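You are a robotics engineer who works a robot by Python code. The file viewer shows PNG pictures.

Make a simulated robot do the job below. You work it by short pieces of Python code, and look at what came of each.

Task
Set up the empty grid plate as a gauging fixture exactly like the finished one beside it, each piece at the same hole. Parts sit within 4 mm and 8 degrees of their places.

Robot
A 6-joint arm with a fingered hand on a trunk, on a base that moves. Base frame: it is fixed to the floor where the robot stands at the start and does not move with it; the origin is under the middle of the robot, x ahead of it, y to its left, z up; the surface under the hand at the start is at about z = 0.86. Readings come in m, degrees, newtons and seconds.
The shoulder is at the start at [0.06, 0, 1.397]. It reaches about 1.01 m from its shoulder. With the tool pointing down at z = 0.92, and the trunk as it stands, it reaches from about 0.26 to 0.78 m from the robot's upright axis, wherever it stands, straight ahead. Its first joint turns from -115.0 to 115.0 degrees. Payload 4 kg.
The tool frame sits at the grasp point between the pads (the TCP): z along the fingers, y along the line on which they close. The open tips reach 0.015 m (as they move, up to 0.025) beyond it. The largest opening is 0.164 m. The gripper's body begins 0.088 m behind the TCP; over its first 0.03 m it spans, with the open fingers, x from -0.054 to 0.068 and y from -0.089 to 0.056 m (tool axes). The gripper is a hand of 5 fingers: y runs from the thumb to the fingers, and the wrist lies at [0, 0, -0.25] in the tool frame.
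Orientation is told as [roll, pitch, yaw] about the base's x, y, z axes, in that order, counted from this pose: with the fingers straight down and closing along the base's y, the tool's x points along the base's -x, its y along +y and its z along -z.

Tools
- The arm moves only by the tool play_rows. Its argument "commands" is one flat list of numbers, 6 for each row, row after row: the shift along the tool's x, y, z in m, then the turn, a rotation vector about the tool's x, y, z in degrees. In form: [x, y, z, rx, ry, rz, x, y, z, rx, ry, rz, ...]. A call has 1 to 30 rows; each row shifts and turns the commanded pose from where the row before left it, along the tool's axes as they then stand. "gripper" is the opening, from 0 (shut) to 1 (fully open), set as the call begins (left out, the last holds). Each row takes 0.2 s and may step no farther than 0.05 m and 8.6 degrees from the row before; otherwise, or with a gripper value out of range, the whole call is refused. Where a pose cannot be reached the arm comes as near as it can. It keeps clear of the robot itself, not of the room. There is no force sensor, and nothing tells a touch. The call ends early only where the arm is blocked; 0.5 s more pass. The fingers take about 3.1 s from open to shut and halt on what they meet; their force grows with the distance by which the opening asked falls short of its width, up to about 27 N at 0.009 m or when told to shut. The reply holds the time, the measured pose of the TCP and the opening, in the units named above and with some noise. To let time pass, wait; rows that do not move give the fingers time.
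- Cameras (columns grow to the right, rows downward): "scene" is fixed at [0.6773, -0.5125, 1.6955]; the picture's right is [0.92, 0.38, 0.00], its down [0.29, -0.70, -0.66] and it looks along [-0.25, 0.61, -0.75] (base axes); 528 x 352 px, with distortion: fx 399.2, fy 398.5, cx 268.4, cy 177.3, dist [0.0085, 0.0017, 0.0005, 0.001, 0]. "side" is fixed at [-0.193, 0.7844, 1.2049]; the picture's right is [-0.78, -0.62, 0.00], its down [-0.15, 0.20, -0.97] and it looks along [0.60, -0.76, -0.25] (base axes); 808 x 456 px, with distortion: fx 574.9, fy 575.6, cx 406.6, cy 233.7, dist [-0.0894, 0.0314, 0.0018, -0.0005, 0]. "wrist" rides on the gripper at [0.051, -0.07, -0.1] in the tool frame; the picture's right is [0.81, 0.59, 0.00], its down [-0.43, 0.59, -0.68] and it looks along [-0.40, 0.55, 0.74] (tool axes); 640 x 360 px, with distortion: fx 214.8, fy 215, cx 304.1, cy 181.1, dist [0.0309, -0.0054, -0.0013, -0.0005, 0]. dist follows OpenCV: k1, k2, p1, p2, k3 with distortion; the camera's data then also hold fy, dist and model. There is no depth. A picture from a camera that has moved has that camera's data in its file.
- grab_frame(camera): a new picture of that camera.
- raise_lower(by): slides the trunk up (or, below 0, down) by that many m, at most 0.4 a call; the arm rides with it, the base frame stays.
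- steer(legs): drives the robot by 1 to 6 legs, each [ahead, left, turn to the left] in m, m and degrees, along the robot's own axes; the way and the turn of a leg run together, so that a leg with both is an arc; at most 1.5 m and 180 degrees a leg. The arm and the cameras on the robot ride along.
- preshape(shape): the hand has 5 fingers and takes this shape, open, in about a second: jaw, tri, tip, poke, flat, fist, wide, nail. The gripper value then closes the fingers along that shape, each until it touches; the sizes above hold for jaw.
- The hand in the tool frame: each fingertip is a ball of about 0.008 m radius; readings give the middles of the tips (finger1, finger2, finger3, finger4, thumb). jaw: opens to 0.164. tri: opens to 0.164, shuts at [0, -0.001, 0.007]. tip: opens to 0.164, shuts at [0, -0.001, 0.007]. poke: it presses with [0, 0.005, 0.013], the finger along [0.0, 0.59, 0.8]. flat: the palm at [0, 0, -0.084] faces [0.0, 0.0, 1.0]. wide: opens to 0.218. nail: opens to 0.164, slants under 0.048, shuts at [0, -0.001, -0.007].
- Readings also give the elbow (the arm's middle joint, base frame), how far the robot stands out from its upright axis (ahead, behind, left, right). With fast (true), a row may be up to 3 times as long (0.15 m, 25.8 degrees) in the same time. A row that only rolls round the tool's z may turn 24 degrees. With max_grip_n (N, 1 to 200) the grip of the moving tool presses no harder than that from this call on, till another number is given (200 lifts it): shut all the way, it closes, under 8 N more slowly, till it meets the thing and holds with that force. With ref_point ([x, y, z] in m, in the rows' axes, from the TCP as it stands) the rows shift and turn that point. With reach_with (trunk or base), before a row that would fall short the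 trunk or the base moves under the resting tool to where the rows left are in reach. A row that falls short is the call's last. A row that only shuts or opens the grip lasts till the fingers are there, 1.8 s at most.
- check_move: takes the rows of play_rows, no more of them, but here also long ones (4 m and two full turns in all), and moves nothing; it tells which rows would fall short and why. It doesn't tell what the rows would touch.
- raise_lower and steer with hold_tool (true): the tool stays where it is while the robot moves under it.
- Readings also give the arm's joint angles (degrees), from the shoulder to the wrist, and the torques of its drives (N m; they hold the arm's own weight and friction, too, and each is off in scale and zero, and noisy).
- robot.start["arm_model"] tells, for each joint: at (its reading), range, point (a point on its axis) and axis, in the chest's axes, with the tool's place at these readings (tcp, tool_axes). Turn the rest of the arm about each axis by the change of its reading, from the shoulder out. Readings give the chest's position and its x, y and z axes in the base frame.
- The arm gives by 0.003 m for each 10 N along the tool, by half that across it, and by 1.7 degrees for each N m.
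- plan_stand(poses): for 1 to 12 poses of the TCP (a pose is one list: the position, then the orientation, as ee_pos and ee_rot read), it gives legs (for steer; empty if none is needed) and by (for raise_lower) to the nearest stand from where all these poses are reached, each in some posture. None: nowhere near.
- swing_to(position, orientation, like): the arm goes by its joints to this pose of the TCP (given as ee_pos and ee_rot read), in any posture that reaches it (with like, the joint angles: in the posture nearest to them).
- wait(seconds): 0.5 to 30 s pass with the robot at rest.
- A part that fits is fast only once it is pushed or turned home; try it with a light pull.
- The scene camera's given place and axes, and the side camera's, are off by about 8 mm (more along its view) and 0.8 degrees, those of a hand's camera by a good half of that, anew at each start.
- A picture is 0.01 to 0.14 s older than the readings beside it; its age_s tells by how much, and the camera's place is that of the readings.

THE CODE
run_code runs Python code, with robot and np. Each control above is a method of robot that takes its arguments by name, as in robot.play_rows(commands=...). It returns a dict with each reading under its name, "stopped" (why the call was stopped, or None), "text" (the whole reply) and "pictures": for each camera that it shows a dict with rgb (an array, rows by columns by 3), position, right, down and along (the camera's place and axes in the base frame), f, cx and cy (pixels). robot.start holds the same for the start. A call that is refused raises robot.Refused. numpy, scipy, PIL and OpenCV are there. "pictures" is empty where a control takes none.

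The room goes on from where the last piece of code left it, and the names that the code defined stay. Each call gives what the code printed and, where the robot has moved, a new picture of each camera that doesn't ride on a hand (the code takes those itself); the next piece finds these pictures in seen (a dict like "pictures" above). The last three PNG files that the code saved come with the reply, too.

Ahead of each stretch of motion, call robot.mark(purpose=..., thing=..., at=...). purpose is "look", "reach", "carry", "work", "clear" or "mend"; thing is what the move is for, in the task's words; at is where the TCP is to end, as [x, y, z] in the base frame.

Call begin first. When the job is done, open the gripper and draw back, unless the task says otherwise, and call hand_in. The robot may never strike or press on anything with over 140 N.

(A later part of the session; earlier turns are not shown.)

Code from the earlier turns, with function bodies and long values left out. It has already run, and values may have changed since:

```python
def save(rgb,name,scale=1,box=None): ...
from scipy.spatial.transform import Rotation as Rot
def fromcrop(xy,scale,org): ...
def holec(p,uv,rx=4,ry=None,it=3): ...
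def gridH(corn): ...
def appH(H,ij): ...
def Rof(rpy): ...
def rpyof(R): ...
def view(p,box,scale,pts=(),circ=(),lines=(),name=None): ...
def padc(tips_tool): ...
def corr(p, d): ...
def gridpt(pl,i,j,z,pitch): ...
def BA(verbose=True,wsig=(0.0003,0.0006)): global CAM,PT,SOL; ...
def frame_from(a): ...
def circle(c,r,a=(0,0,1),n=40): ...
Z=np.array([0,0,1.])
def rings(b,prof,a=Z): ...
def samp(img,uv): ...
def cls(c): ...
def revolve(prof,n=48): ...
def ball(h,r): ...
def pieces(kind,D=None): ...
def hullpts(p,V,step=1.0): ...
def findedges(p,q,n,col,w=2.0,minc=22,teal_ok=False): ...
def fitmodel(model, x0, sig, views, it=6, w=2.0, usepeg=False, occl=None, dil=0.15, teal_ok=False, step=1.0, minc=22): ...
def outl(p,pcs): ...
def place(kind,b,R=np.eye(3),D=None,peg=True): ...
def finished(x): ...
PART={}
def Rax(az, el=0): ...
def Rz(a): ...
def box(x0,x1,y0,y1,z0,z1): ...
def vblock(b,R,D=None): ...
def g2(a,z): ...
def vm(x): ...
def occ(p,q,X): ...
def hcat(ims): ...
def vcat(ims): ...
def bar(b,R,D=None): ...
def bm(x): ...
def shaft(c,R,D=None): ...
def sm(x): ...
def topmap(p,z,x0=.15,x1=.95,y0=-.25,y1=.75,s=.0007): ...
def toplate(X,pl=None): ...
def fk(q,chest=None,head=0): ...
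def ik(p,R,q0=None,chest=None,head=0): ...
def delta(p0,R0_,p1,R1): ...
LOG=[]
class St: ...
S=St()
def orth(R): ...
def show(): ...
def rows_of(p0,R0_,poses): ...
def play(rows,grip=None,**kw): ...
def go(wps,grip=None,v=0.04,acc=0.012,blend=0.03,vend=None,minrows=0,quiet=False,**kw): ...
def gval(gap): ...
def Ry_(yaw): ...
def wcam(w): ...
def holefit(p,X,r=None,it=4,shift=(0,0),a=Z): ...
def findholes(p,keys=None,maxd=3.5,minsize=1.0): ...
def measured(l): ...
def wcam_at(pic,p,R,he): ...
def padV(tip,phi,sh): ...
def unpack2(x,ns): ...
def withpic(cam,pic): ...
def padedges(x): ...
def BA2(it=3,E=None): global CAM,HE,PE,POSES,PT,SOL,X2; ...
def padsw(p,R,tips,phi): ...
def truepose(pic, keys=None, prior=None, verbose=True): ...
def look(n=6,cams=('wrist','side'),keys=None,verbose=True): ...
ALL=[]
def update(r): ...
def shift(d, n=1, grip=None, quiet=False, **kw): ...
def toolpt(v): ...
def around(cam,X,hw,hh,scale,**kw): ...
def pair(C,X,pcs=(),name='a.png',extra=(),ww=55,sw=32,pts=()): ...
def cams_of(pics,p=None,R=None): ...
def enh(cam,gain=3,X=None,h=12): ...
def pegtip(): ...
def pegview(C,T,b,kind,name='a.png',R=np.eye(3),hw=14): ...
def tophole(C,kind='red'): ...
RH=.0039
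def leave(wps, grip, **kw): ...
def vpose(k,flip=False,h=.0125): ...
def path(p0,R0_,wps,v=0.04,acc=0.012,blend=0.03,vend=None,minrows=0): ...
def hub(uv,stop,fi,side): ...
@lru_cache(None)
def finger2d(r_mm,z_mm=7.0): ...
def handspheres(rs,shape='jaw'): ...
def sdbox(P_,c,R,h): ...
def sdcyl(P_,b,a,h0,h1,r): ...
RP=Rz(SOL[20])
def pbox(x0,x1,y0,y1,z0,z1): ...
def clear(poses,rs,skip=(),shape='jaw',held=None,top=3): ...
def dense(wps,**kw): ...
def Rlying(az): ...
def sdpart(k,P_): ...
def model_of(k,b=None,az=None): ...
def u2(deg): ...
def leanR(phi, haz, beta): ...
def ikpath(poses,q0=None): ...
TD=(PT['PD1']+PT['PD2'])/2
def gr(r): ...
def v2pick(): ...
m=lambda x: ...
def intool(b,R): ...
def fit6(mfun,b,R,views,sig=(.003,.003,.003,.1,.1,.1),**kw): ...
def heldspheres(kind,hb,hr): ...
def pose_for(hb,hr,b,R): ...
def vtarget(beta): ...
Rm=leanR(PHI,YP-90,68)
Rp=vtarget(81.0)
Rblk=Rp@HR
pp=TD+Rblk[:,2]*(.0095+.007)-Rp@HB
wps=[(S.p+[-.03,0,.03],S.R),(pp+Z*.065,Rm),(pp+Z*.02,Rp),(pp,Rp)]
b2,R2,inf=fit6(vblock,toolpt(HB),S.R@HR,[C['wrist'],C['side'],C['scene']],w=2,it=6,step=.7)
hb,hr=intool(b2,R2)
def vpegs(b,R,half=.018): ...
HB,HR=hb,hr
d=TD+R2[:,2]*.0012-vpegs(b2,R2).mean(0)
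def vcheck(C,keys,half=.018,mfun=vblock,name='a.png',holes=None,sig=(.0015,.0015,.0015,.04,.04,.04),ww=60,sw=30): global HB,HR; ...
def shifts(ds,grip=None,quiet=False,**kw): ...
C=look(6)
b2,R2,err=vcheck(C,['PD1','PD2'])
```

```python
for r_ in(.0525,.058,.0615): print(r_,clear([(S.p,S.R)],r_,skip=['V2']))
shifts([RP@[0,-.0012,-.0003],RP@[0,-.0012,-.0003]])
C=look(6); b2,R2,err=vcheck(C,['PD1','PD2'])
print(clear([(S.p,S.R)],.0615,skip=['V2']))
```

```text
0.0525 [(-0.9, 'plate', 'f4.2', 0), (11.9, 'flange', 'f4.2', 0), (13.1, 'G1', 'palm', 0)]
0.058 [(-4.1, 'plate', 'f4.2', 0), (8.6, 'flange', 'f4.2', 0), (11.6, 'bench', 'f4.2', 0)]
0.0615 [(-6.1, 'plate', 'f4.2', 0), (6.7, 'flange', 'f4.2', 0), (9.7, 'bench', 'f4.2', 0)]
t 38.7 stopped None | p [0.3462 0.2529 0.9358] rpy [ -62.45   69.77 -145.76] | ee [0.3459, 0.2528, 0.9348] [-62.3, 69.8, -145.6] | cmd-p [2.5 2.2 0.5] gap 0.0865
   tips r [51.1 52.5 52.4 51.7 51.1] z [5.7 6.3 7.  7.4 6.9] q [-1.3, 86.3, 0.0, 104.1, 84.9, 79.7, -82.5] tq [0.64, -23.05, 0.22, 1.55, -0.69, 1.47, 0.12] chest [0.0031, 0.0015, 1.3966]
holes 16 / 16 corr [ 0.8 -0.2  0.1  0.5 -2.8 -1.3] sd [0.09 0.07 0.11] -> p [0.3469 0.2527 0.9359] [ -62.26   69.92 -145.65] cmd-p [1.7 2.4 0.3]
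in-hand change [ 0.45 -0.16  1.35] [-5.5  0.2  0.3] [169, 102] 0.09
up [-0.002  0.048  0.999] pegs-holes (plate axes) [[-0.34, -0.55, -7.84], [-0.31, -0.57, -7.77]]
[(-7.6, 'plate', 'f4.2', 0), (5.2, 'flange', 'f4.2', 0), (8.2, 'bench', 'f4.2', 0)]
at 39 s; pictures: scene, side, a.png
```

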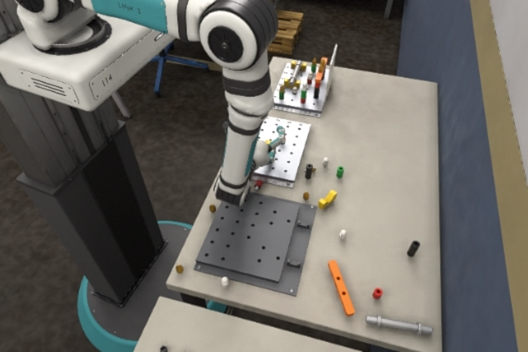

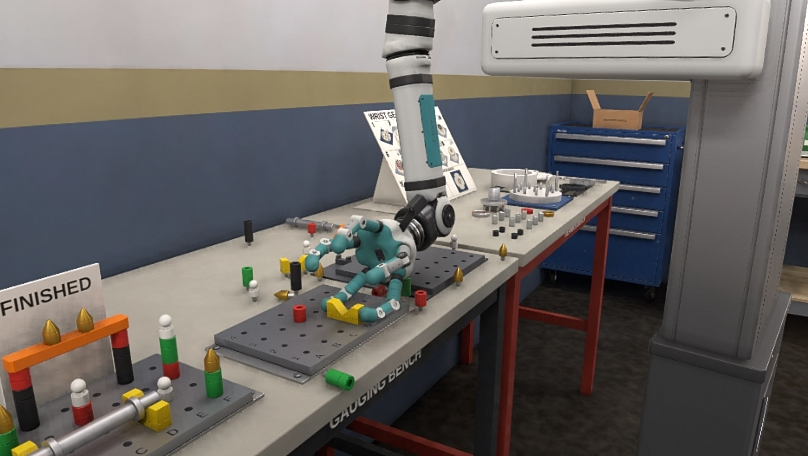

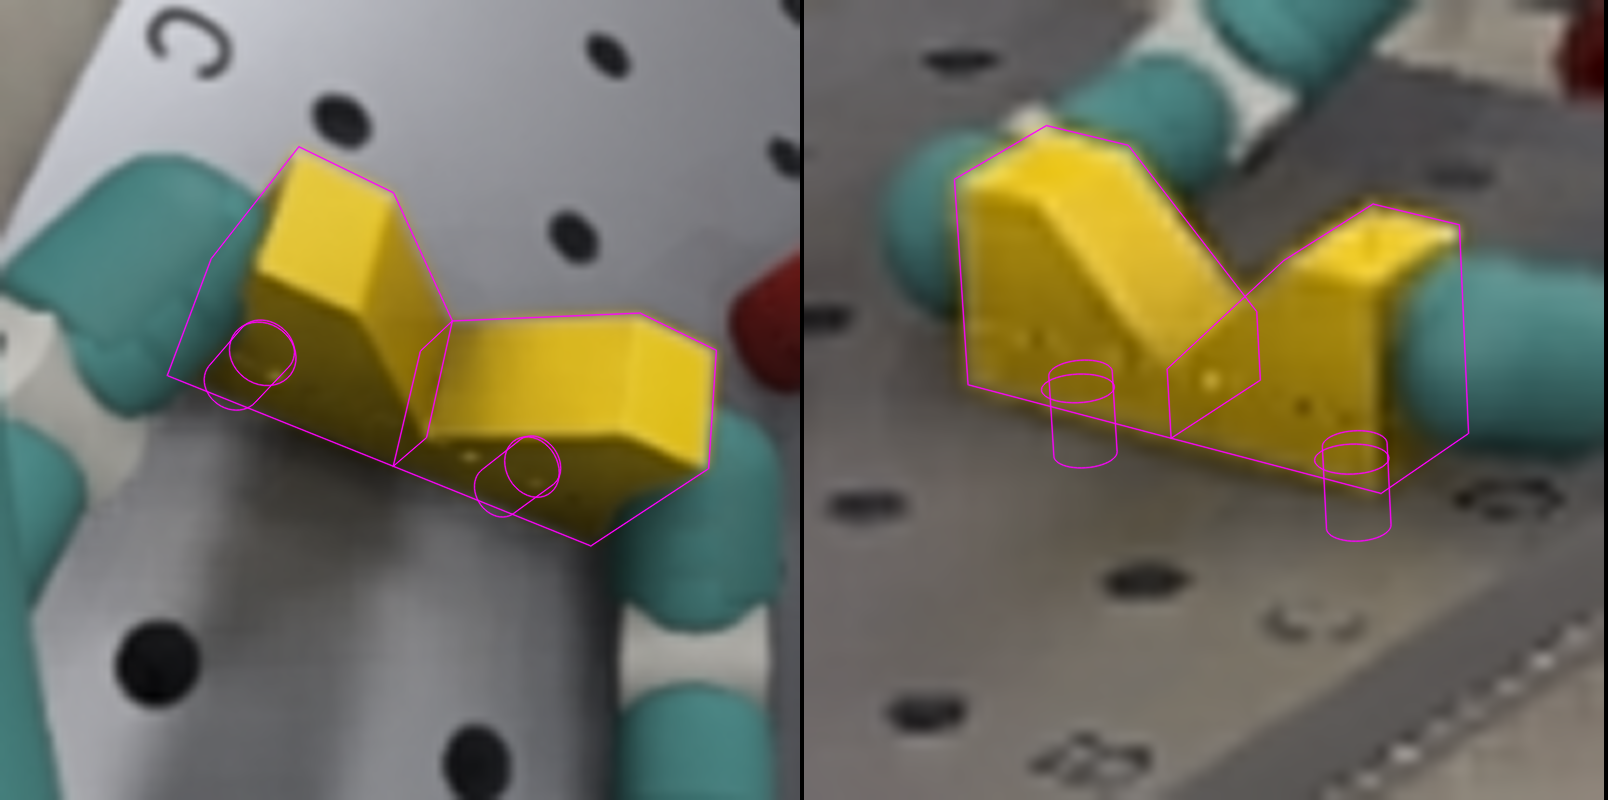

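```python
robot.mark(purpose='clear',thing='V-block at D1-D2',at=[float(a) for a in S.p+[0,0,.03]])
shifts([[0,0,.003]],quiet=True)
shifts([[0,0,.0045],[0,0,.0015],[0,0,0]],grip=gr(.0625))
C=look(6)
b2,R2,inf=fit6(vblock,TD,RP,list(C.values()),sig=(.001,.001,.002,.05,.05,.03),w=2,it=5,step=.7)
print(((b2-TD)@RP*1000).round(2),(R2[:,2]@RP).round(3),inf['n']); print(((S.tips@S.R.T+S.p-TD)@RP*1000).round(1))
pair(C,TD+Z*.01,vblock(TD,RP),'a.png',ww=60,sw=36)
```

```text
t 40.5 stopped None | p [0.3462 0.2535 0.9465] rpy [ -63.11   69.85 -146.47] | ee [0.3458, 0.2539, 0.9457] [-63.0, 69.9, -146.3] | cmd-p [ 2.4  1.6 -1.2] gap 0.1065
   tips r [61.4 61.7 59.7 62.  62.2] z [5.4 5.7 6.  5.8 6.2] q [-1.5, 84.9, 0.0, 105.5, 85.1, 80.0, -82.5] tq [1.03, -22.49, -0.11, 1.19, -0.67, 1.14, 0.18] chest [0.0031, 0.0018, 1.3966]
holes 16 / 16 corr [ 1.3  0.6 -0.6  0.9 -3.5 -1.2] sd [0.11 0.09 0.13] -> p [0.3475 0.2541 0.9459] [ -62.92   70.04 -146.36] cmd-p [ 1.2  1.  -0.6]
[-0.32 -0.28  0.9 ] [-0.015  0.035  0.999] [165, 103]
[[  0.1  14.4 128.8]
 [ 59.    8.   87. ]
 [ 31.   -2.6  17.4]
 [-32.9  -2.9  16.4]
 [-58.9   8.7  86.9]]
at 41 s; pictures: scene, side, a.png
```

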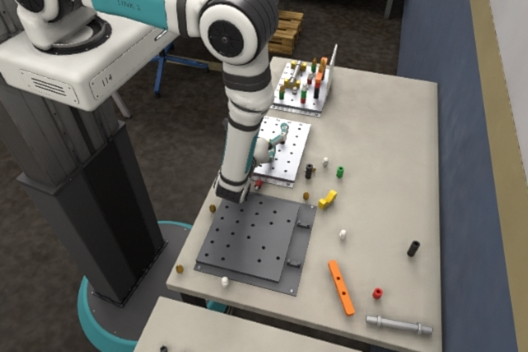

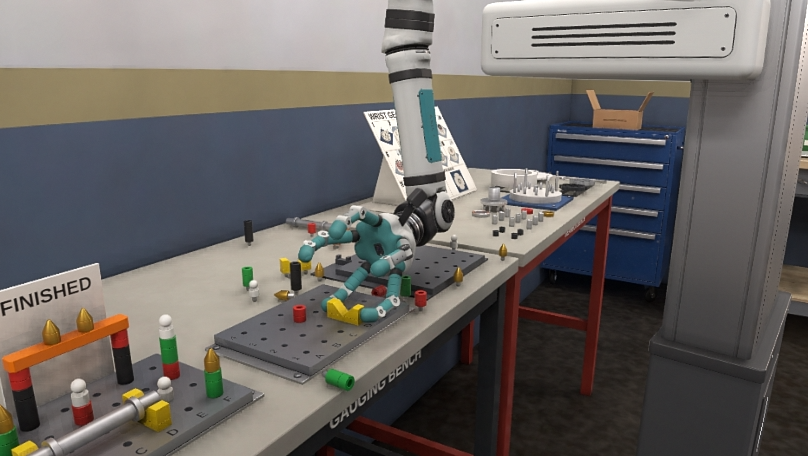

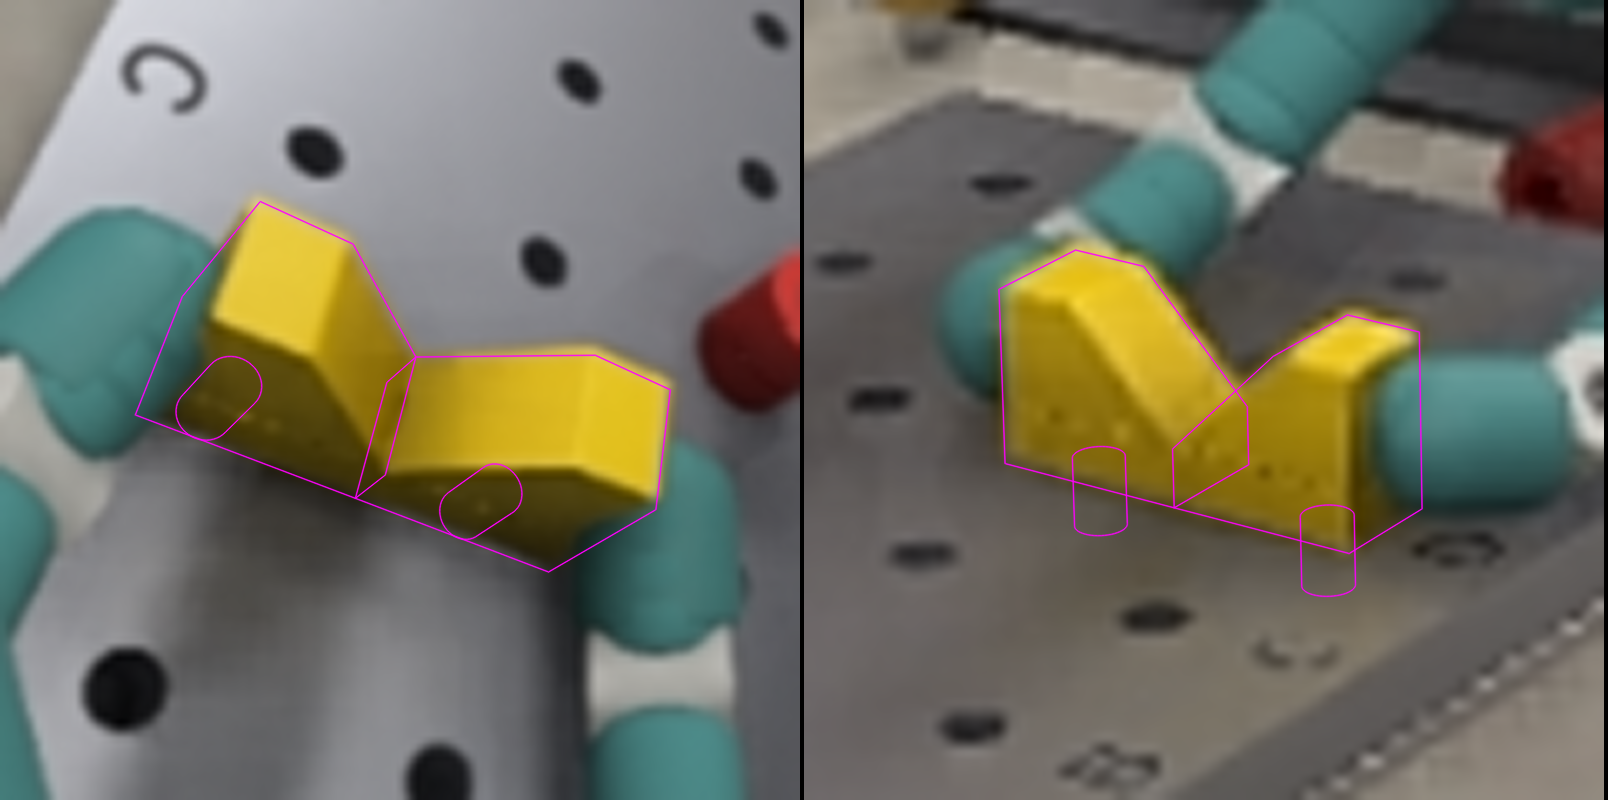

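```python
print(S.tips, np.degrees(np.arctan2(S.tips[:,1],S.tips[:,0])).round(1))
shifts([[0,0,.003],[0,0,.003]])
C=look(6)
print(S.tips, np.degrees(np.arctan2(S.tips[:,1],S.tips[:,0])).round(1))
b2,R2,inf=fit6(vblock,TD,RP,list(C.values()),sig=(.001,.001,.002,.05,.05,.03),w=2,it=5,step=.7)
print(((b2-TD)@RP*1000).round(2),(R2[:,2]@RP).round(3),inf['n']); print(((S.tips@S.R.T+S.p-TD)@RP*1000).round(1))
pair(C,TD+Z*.01,vblock(TD,RP),'a.png',ww=60,sw=36)
```

```text
[[ 0.0584 -0.0191  0.0054]
 [ 0.0363  0.0499  0.0057]
 [-0.0393  0.045   0.006 ]
 [-0.06   -0.0155  0.0058]
 [ 0.     -0.0622  0.0062]] [ -18.1   54.   131.1 -165.5  -90. ]
t 41.6 stopped None | p [0.3472 0.2536 0.9512] rpy [ -62.92   69.73 -146.2 ] | ee [0.3477, 0.255, 0.9506] [-62.7, 69.8, -146.0] | cmd-p [1.5 1.4 0.1] gap 0.1077
   tips r [61.4 61.7 63.3 61.1 62.2] z [5.4 5.7 6.  6.8 6.2] q [-1.5, 83.9, 0.0, 106.4, 85.0, 79.9, -82.4] tq [0.8, -23.64, -0.35, 1.1, -0.77, 1.91, 0.2] chest [0.003, 0.0016, 1.3965]
holes 16 / 16 corr [ 0.4 -0.   0.2  0.5 -4.5 -1.6] sd [0.11 0.08 0.12] -> p [0.3476 0.2536 0.9514] [ -62.57   69.96 -145.96] cmd-p [ 1.1  1.5 -0.1]
[[ 0.0584 -0.0191  0.0054]
 [ 0.0363  0.0499  0.0057]
 [-0.0419  0.0475  0.006 ]
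 [-0.0596 -0.0136  0.0068]
 [ 0.     -0.0622  0.0062]] [ -18.1   54.   131.4 -167.1  -90. ]
[ 0.25 -0.28  5.25] [0.03  0.025 0.999] [173, 98]
[[  0.2  14.  134.3]
 [ 59.    7.7  92.5]
 [ 32.6  -3.7  19.7]
 [-31.   -2.6  21.5]
 [-58.8   8.2  92.4]]
at 42 s; pictures: scene, side, a.png
```

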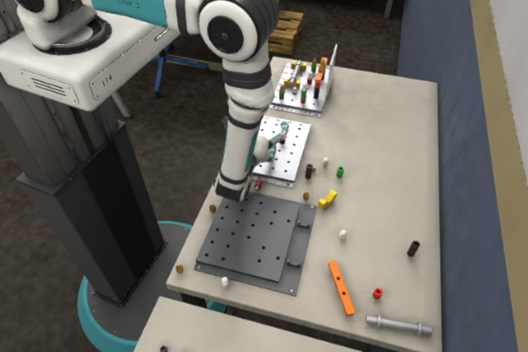

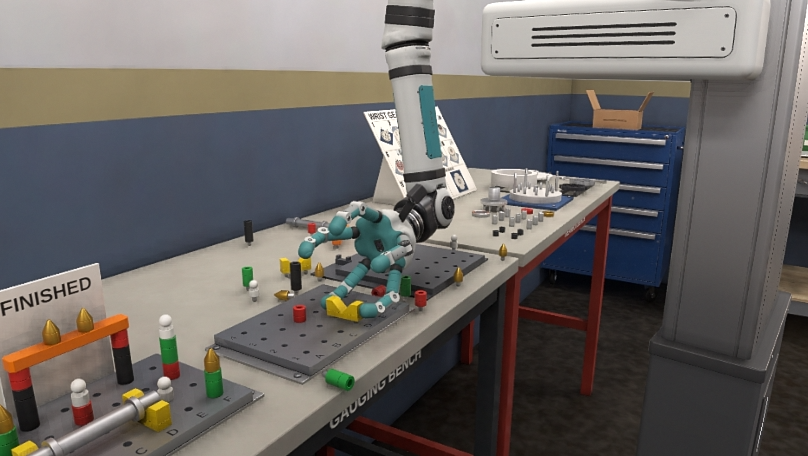

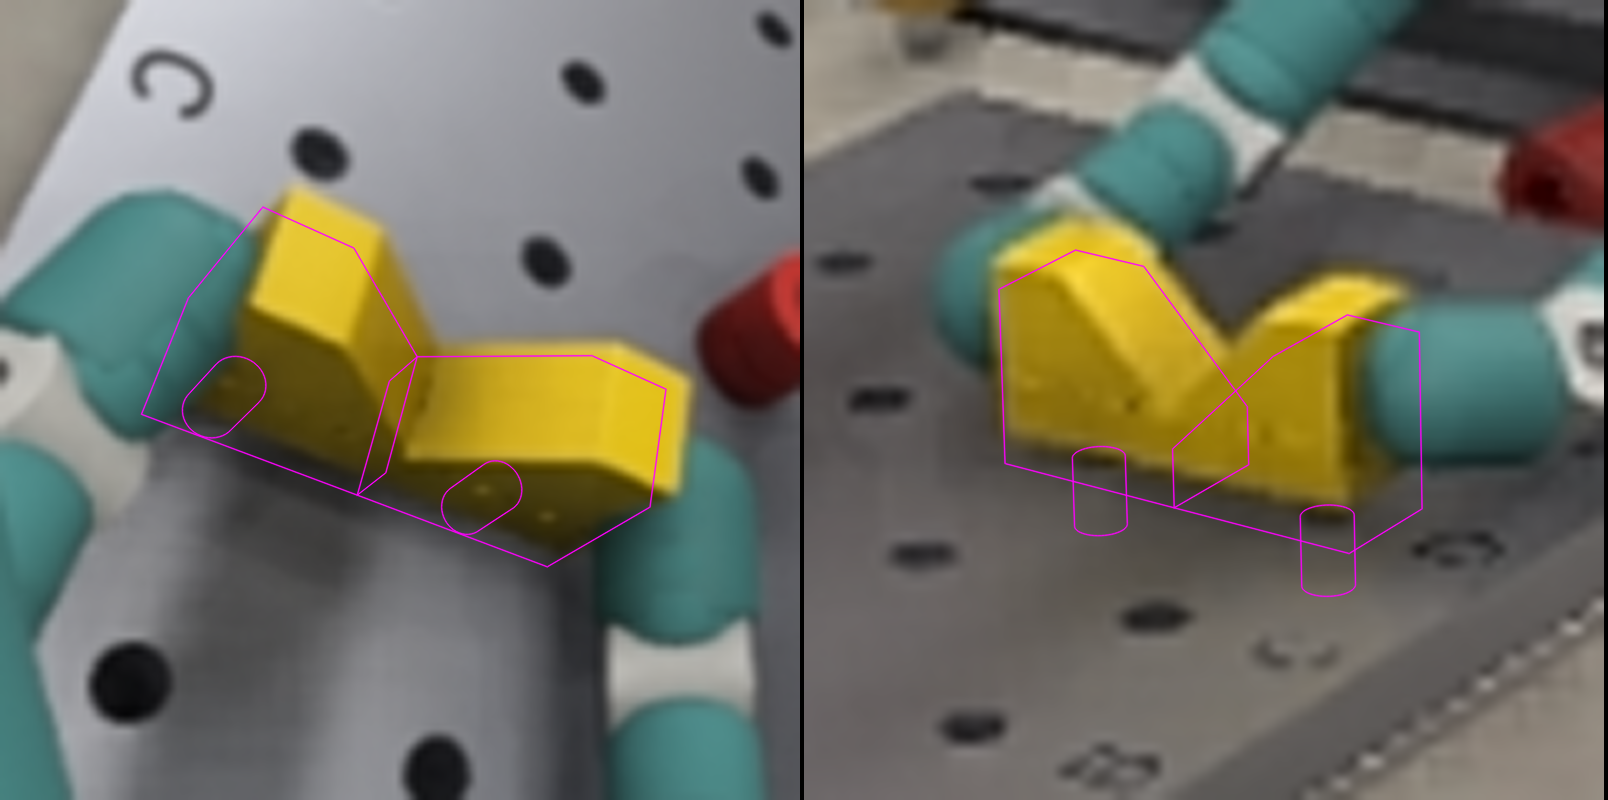

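```python
play([0.]*6,grip=gr(.069)); show()
C=look(6)
print(S.tips, np.degrees(np.arctan2(S.tips[:,1],S.tips[:,0])).round(1))
b2,R2,inf=fit6(vblock,TD+Z*.002,RP,list(C.values()),sig=(.001,.001,.003,.05,.05,.03),w=2,it=6,step=.7)
print(((b2-TD)@RP*1000).round(2),(R2[:,2]@RP).round(3),inf['n']); print(((S.tips@S.R.T+S.p-TD)@RP*1000).round(1))
pair(C,TD+Z*.01,vblock(TD,RP),'a.png',ww=60,sw=36)
print([ (round(l['t'],1),np.degrees(np.arctan2(l['tips'][2:4,1],l['tips'][2:4,0])).round(1).tolist(),l['gap']) for l in LOG[-14:]])
```

```text
t 43.2 stopped None | p [0.3471 0.2524 0.9512] rpy [ -62.37   69.45 -145.64] | ee [0.347, 0.2532, 0.9505] [-62.4, 69.4, -145.6] | cmd-p [1.6 2.7 0.1] gap 0.1182
   tips r [68.8 68.8 65.9 67.1 67.8] z [6.4 6.8 5.9 5.8 6.6] q [-1.4, 83.7, 0.0, 106.6, 85.0, 79.6, -82.3] tq [0.07, -25.4, -0.05, 0.89, -0.49, 1.85, 0.14] chest [0.0029, 0.0013, 1.3966]
holes 17 / 17 corr [ 0.5  0.5  0.2  1.3 -3.9 -2.7] sd [0.11 0.09 0.11] -> p [0.3476 0.2529 0.9514] [ -62.19   69.68 -145.62] cmd-p [ 1.   2.2 -0.1]
[[ 0.0653 -0.0217  0.0064]
 [ 0.0403  0.0558  0.0068]
 [-0.0432  0.0497  0.0059]
 [-0.0656 -0.0141  0.0058]
 [ 0.0004 -0.0678  0.0066]] [ -18.4   54.2  131.  -167.9  -89.7]
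[ 0.06 -0.52  2.11] [-0.003 -0.052  0.999] [169, 108]
[[ -0.   15.8 141.3]
 [ 65.9   8.4  94. ]
 [ 34.1  -5.   17.7]
 [-33.5  -5.4  16.3]
 [-64.    8.3  94.6]]
[(22.3, [126.9, -160.1], 0.0517), (24.8, [126.1, -162.0], 0.1125), (25.8, [126.1, -162.0], 0.1125), (26.5, [124.2, -162.0], 0.0969), (27.6, [126.3, -162.2], 0.0891), (29.4, [123.5, -159.6], 0.087), (35.5, [125.6, -160.9], 0.0869), (36.5, [124.0, -160.9], 0.0868), (37.8, [124.0, -160.9], 0.0866), (38.7, [124.0, -160.9], 0.0865), (39.4, [124.2, -160.9], 0.0866), (40.5, [131.1, -165.5], 0.1065), (41.6, [131.4, -167.1], 0.1077), (43.2, [131.0, -167.9], 0.1182)]
at 43 s; pictures: scene, side, a.png
```

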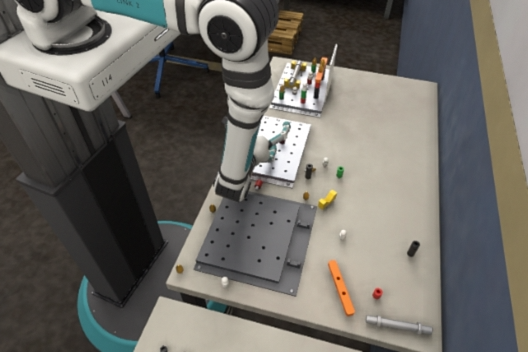

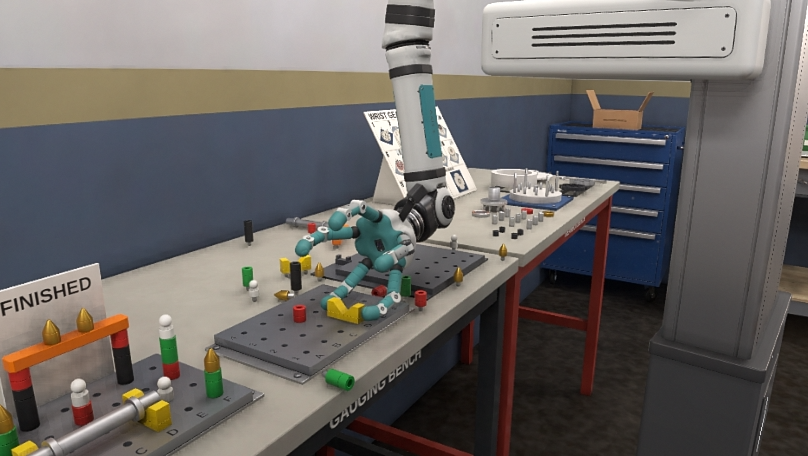

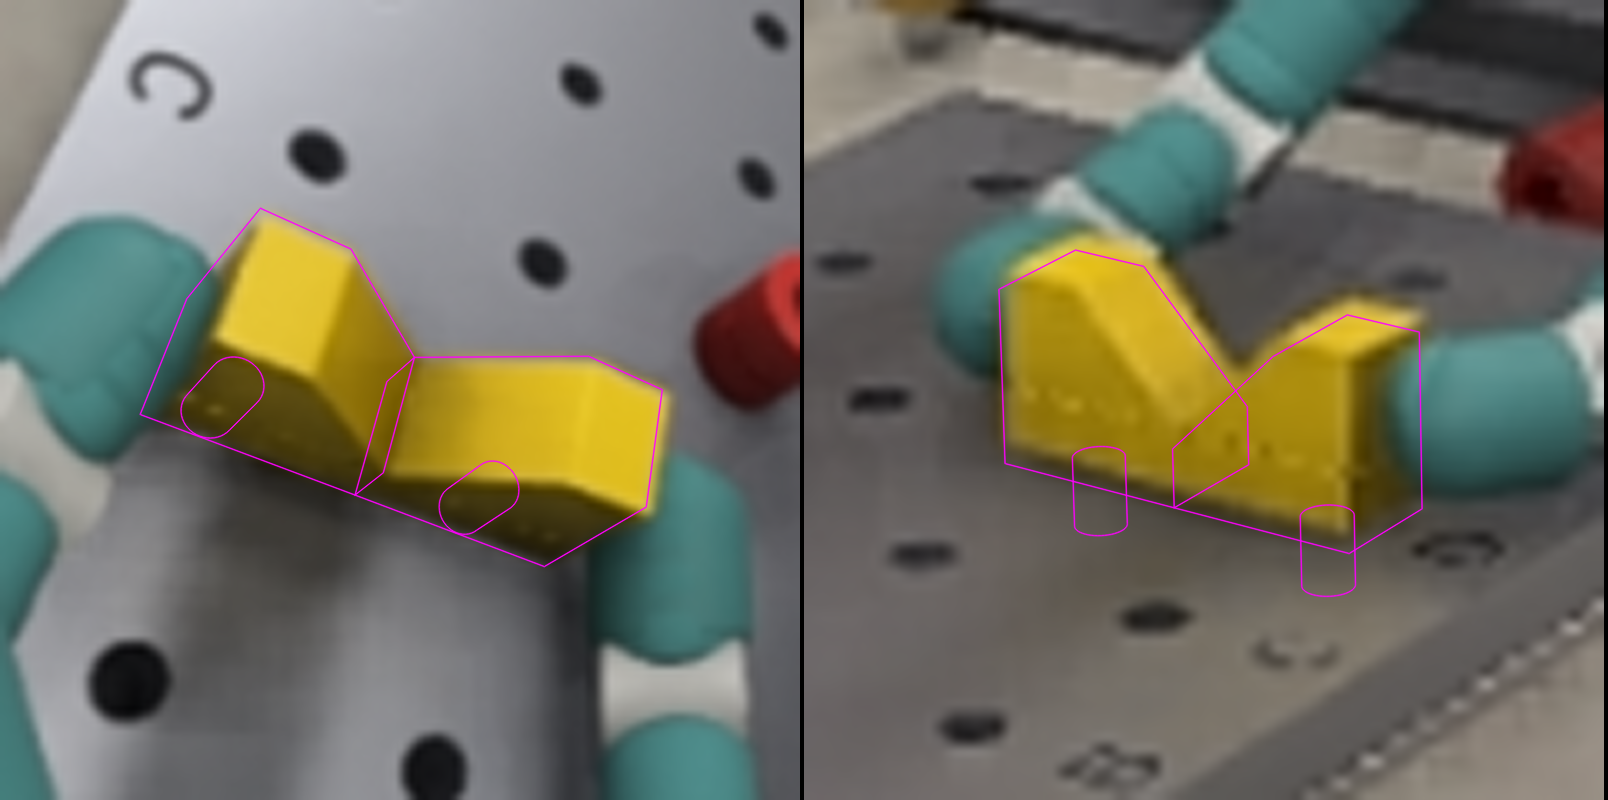

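```python
shifts([[0,0,.003],[0,0,.002],[0,0,0]],grip=gr(.078))
C=look(6)
print(S.tips, np.degrees(np.arctan2(S.tips[:,1],S.tips[:,0])).round(1))
b2,R2,inf=fit6(vblock,TD+Z*.001,RP,list(C.values()),sig=(.001,.001,.003,.05,.05,.03),w=2,it=6,step=.7)
print(((b2-TD)@RP*1000).round(2),(R2[:,2]@RP).round(3),inf['n']); print(((S.tips@S.R.T+S.p-TD)@RP*1000).round(1))
pair(C,TD+Z*.01,vblock(TD,RP),'a.png',ww=60,sw=36)
```

```text
t 44.3 stopped None | p [0.3456 0.252  0.9557] rpy [ -62.35   69.41 -145.58] | ee [0.346, 0.2527, 0.9559] [-62.3, 69.4, -145.5] | cmd-p [3.  3.1 0.6] gap 0.1377
   tips r [77.6 77.6 77.7 78.4 76.7] z [5.6 6.8 6.9 7.  7.5] q [-1.3, 82.8, 0.0, 107.6, 85.0, 79.6, -82.3] tq [-0.08, -24.19, -0.23, 0.81, -0.54, 1.91, 0.08] chest [0.0029, 0.0012, 1.3966]
holes 16 / 16 corr [ 1.8  0.4  1.2  1.6 -5.  -3.9] sd [0.12 0.1  0.12] -> p [0.3474 0.2524 0.9569] [ -62.11   69.7  -145.57] cmd-p [ 1.3  2.6 -0.6]
[[ 0.0738 -0.0241  0.0056]
 [ 0.0453  0.063   0.0068]
 [-0.0461  0.0625  0.0069]
 [-0.0747 -0.0238  0.007 ]
 [-0.0001 -0.0767  0.0075]] [ -18.1   54.3  126.4 -162.3  -90.1]
[-0.31 -0.49  0.16] [0.003 0.019 1.   ] [226, 143]
[[  0.   16.  155.6]
 [ 73.9   8.4 102. ]
 [ 45.1  -5.6  16.4]
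 [-45.9  -5.5  16. ]
 [-72.9   9.2 102.1]]
at 44 s; pictures: scene, side, a.png
```

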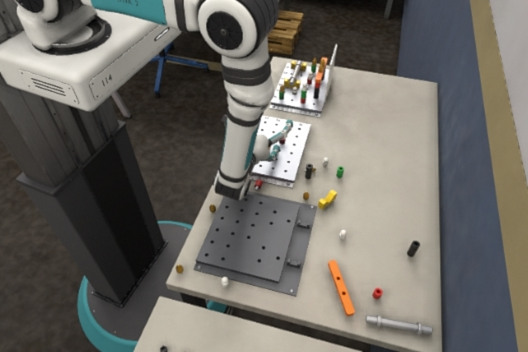

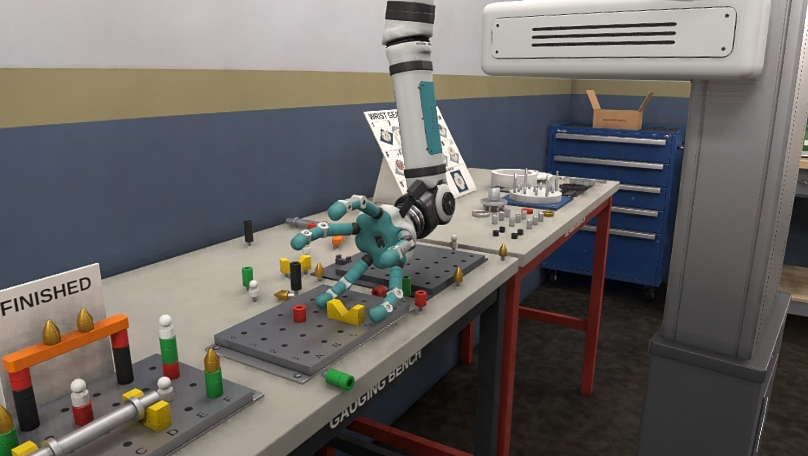

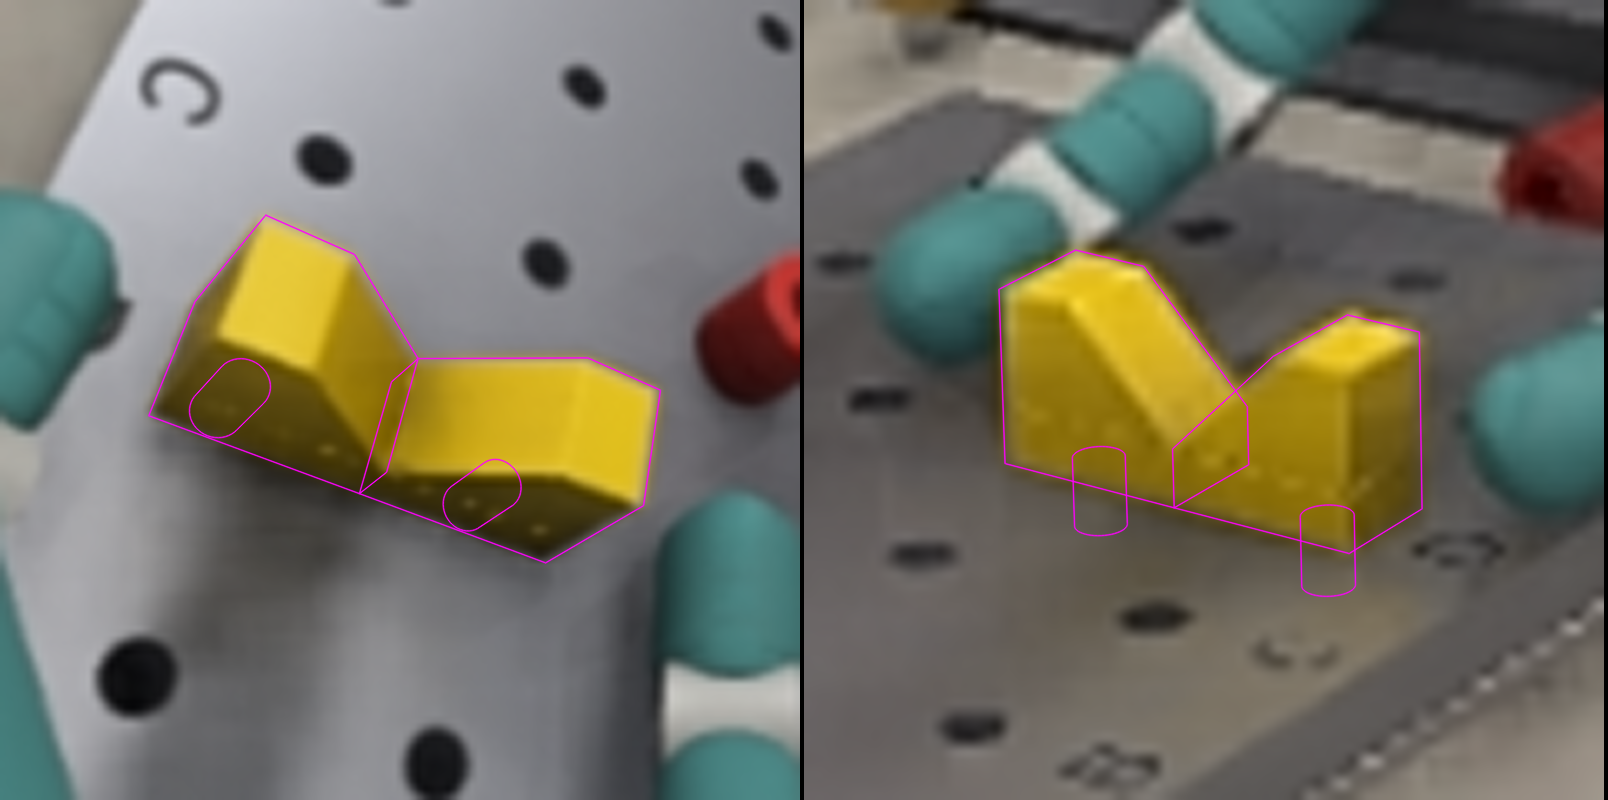

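```python
PART['V2'].update(b=TD.copy(),az=SOL[20],lying=False,done=True)
free=[a for a in ALL if len(a['holes'])>=8]
print(np.array([np.r_[(a['cmd'][0]-a['pose'][0])*1000,np.degrees(Rot.from_matrix(a['cmd'][1]@a['pose'][1].T).as_rotvec())] for a in free]).round(2))
BIAS=np.array([.0008,.0025,-.0006]); BIASR=Rot.from_rotvec(np.median([Rot.from_matrix(a['cmd'][1]@a['pose'][1].T).as_rotvec() for a in free],0)).as_matrix()
def go(wps,grip=None,v=0.04,acc=0.012,blend=0.03,vend=None,minrows=0,quiet=False,rel=False,lead=0,**kw):
    p0,R0_=(S.p,S.R) if rel else (S.cp-BIAS,BIASR.T@S.cR)
    poses=path(p0,R0_,wps,v,acc,blend,vend,minrows)
    if rel: rows=rows_of(p0,R0_,poses)
    else: rows=rows_of(S.cp,S.cR,[(p+BIAS,BIASR@R) for p,R in poses])
    rows=[0.]*(6*lead)+rows
    for i in range(0,len(rows),180):
        r=play(rows[i:i+180],grip,**kw)
        if r['stopped']: break
    if not quiet: show()
    return r
def vpose(b,haz,phi,h=.0125): return b-.008*u2(haz)+Z*(h+.007),leanR(phi,haz,0)
hz=np.degrees(PART['V1']['az'])+180
pv,Rv=vpose(PART['V1']['b'],hz,162); print(rpyof(Rv),clear([(pv,Rv)],.034,top=4))
wps=[(S.p+[0,0,.06],S.R),(pv+[-.01,0,.11],Rv),(pv+[0,0,.032],Rv)]
kw=dict(v=.03,acc=.007,vend=.004,blend=.03,minrows=22)
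ds=dense(wps,**kw); print(clear(ds[:20],.078),clear(ds[20:],.06),clear(ds[-16:],.034))
ps=path(S.p,S.R,wps,**kw); print(ikpath(ps)[::2].round(0))
print(robot.check_move(commands=rows_of(S.p,S.R,ps)[:180])['text'][:200])
```

```text
[[ 0.73  1.29 -1.38  0.29  0.25 -0.04]
 [-0.8   2.71  0.1   0.14  0.22  0.05]
 [-0.37  2.87 -0.66  0.12  0.26  0.03]
 [ 0.23  2.6  -1.29  0.05  0.39  0.03]
 [ 0.38  2.23 -3.74  0.05  0.35  0.05]
 [ 0.59  2.98 -0.66  0.07  0.32  0.04]
 [ 0.72  2.87 -7.37 -0.03  0.49  0.04]
 [ 1.    2.86 -0.25  0.09  0.36  0.03]
 [ 1.15  2.2  -0.68  0.21  0.09 -0.04]
 [ 0.96  2.99 -0.3   0.21  0.05 -0.02]
 [ 1.53  2.81 -0.53  0.18  0.24 -0.08]
 [ 1.72  2.38  0.32  0.02  0.2  -0.12]
 [ 1.18  1.   -0.63 -0.24  0.17 -0.03]
 [ 1.09  1.48 -0.11 -0.09  0.17 -0.1 ]
 [ 1.05  2.19 -0.09  0.17  0.01 -0.08]
 [ 1.28  2.63 -0.6   0.19  0.04 -0.06]]
[   0.            0.         -130.31288305] [(3.2, 'V1', 'f3.2', 0), (7.2, 'C1', 'f4.2', 0), (10.8, 'traybase', 'f4.2', 0), (12.6, 'bench', 'f1.2', 0)]
[(7.0, 'plate', 'f3.2', 0), (9.9, 'V2', 'f3.2', 0), (19.7, 'flange', 'f3.2', 0)] [(12.8, 'K1', 'f5.2', 67), (17.0, 'C1', 'f4.2', 67), (28.1, 'V1', 'f4.2', 67)] [(14.6, 'V1', 'f3.2', 15), (24.1, 'C1', 'f4.2', 15), (29.4, 'K1', 'f5.2', 15)]
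[[ -2.  82. 108.  85.  80. -82.   0.]
 [ -1.  77. 113.  85.  80. -82.   0.]
 [ -1.  69. 118.  87.  74. -78.   0.]
 [ -1.  60. 121.  89.  61. -69.   0.]
 [ -4.  53. 121.  88.  48. -57.   0.]
 [ -7.  49. 119.  80.  35. -40.   0.]
 [-11.  48. 113.  58.  25. -10.   0.]
 [-14.  50. 105.  18.  24.  36.   0.]
 [-16.  55.  97.   0.  28.  56.   0.]
 [-16.  60.  93.  -0.  27.  56.   0.]
 [-16.  63.  91.  -0.  26.  56.   0.]]
every row is in reach
fingertips at the last pose, as now bent (base frame): [[0.615, 0.221, 0.915], [0.663, 0.142, 0.914], [0.604, 0.073, 0.914], [0.519, 0.108, 0.914], [0.527, 0.199, 0.914]]
at 44 s; pictures: scene, side
```

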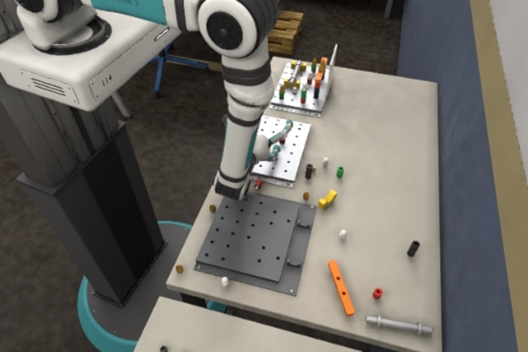

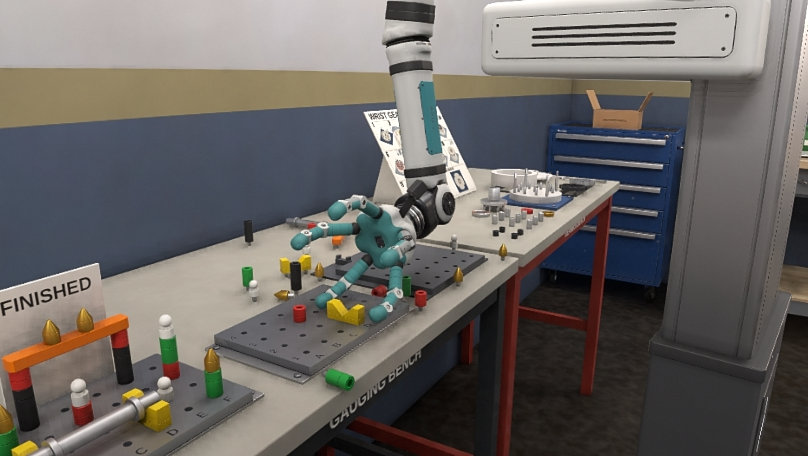

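```python
robot.mark(purpose='reach',thing='yellow V-block for A1-A2',at=[float(a) for a in pv])
go(wps,grip=gr(.034),v=.025,acc=.011,vend=.003,blend=.03)
C=look(8,('wrist','side','scene'))
def refit(k,C,sig=.004,name='a.png',**kw):
    v=PART[k]; x0=np.r_[v['b'],v.get('az',0)]
    x,inf=fitmodel(lambda x:model_of(k,x[:3],x[3]),x0,[sig,sig,.0003,.05],list(C.values()),w=2,step=.7,it=6,**kw)
    print(k,'moved by',((x[:3]-v['b'])*1000).round(2),round(np.degrees(x[3]-x0[3]),1),inf['n'],inf['med'] and round(inf['med'],2),'in tool',((x[:3]-S.p)@S.R*1000).round(1))
    pair(C,x[:3]+Z*.012,model_of(k,x[:3],x[3]),name); return x
x=refit('V1',C)
```

```text
t 48.6 stopped None | p [0.5853 0.1498 0.9228] rpy [  -0.24   -0.13 -130.61] | ee [0.5857, 0.1502, 0.922] [-0.2, -0.1, -130.6] | cmd-p [ 1.8  1.7 -1.1] gap 0.0527
   tips r [32.8 32.6 33.8 33.7 34.1] z [6.2 5.8 7.2 7.4 5.8] q [-15.7, 63.4, 0.0, 90.6, 0.4, 26.1, 55.9] tq [0.26, -30.88, 0.23, -6.74, -0.28, 0.04, 0.0] chest [0.0027, 0.0019, 1.398]
holes 10 / 10 corr [ 0.2 -0.5  0.4  0.4  0.6  2.4] sd [0.21 0.2  0.27] -> p [0.5855 0.1493 0.9232] [  -0.28   -0.13 -130.48] cmd-p [ 1.6  2.2 -1.5]
V1 moved by [-0.42  0.35  0.34] -0.4 [258, 114, 35] 0.06 in tool [-7.2  3.  52.1]
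at 49 s; pictures: scene, side, a.png
```

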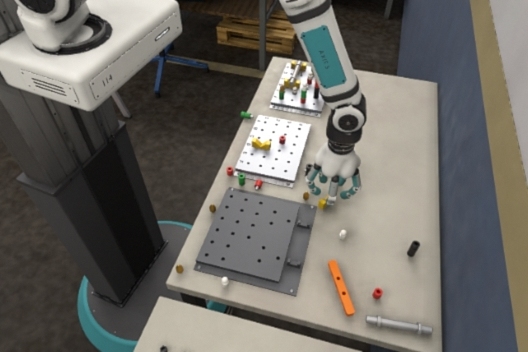

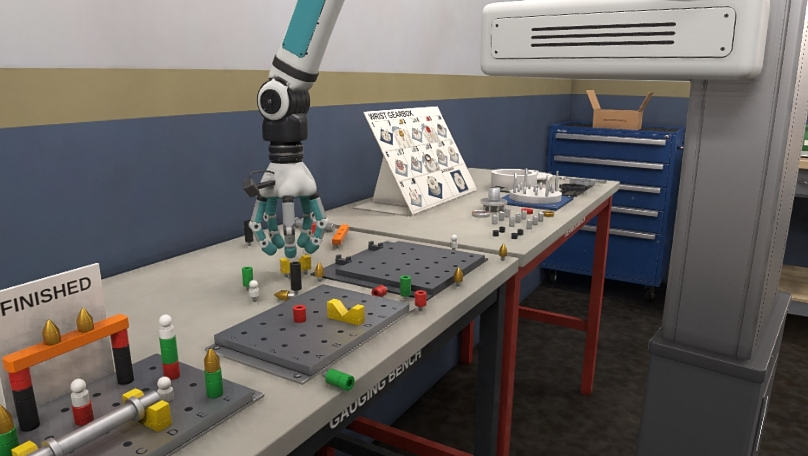

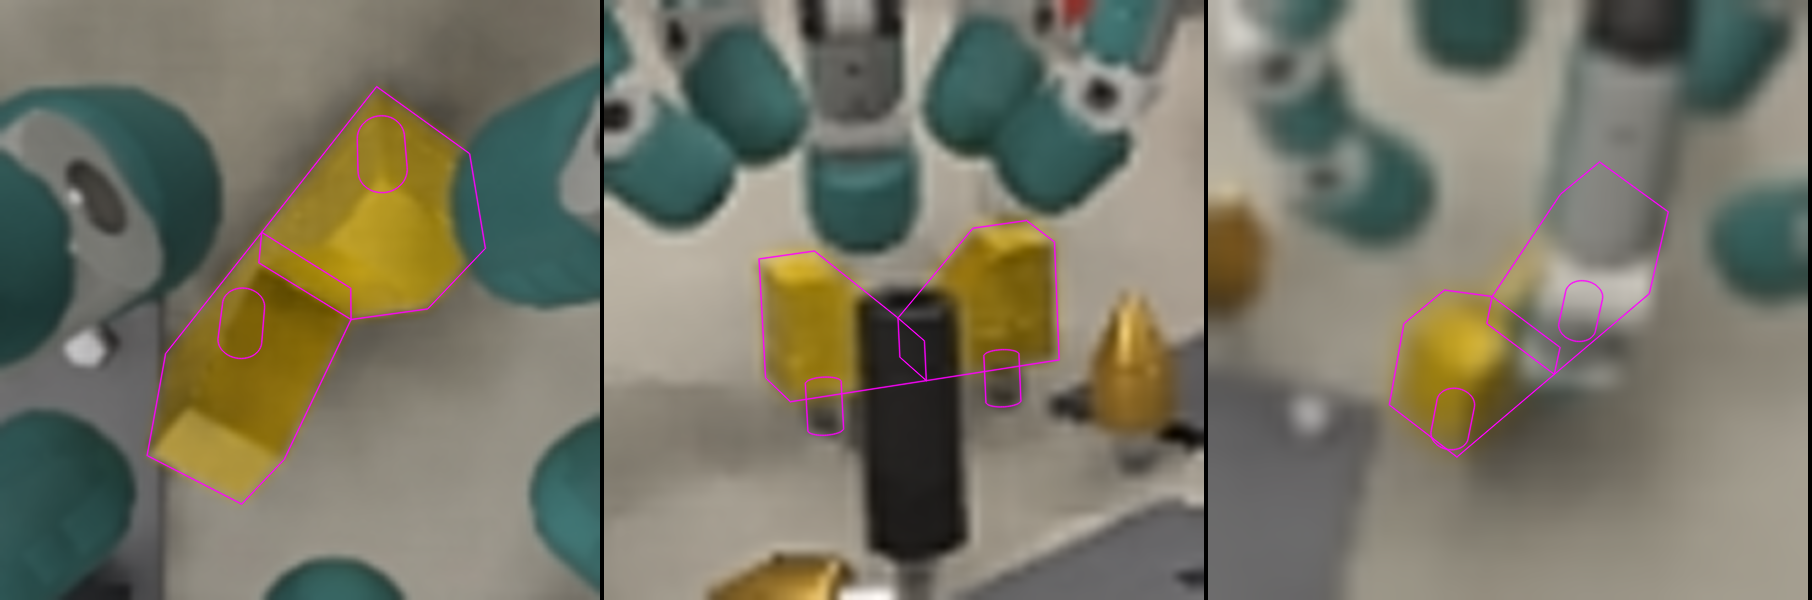

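```python
PART['V1'].update(b=x[:3],az=x[3]); hz=np.degrees(x[3])+180
pv,Rv=vpose(PART['V1']['b'],hz,162,h=.012)
go([(pv,Rv)],v=.012,acc=.005,rel=True)
C=look(4); x=refit('V1',C,name='a.png'); print('want in tool',((PART['V1']['b']-pv)@Rv*1000).round(1))
e=(x[:3]-S.p)@S.R-(PART['V1']['b']-pv)@Rv
if np.abs(e[:2]).max()<.0012:
    play([0.]*6,grip=0.0,max_grip_n=10); show(); print(S.tips)
    C=look(6)
    b1,R1,inf=fit6(vblock,x[:3],Rz(x[3]),list(C.values()),w=2,it=6,step=.7); print(((b1-x[:3])*1000).round(2),R1[:,2].round(3),inf['n'],inf['med'])
    print('tips in block frame',((S.tips@S.R.T+S.p-b1)@R1*1000).round(1))
    pair(C,b1+Z*.012,vblock(b1,R1),'b.png')
```

```text
t 49.8 stopped None | p [0.5852 0.1483 0.8888] rpy [  -0.03    0.11 -130.65] | ee [0.5849, 0.1487, 0.8884] [-0.1, 0.0, -130.6] | cmd-p [ 2.3  3.3 -0.2] gap 0.0527
   tips r [32.8 32.6 33.8 33.7 34.1] z [6.2 5.8 7.2 7.4 5.8] q [-15.6, 68.1, 0.0, 87.7, 0.4, 24.0, 55.7] tq [0.34, -31.57, 0.05, -6.9, -0.3, 0.05, 0.0] chest [0.0028, 0.0019, 1.398]
holes 9 / 9 corr [-0.4  0.   0.5  0.4  0.8  4.4] sd [0.33 0.29 0.36] -> p [0.5848 0.1483 0.8894] [  -0.08    0.1  -130.4 ] cmd-p [ 2.8  3.2 -0.7]
V1 moved by [-0.46  0.18  0.11] 0.4 [317, 49] 0.09 in tool [-6.3  2.2 18.1]
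want in tool [-7.6  2.5 19. ]
at 50 s; pictures: scene, side, a.png
```

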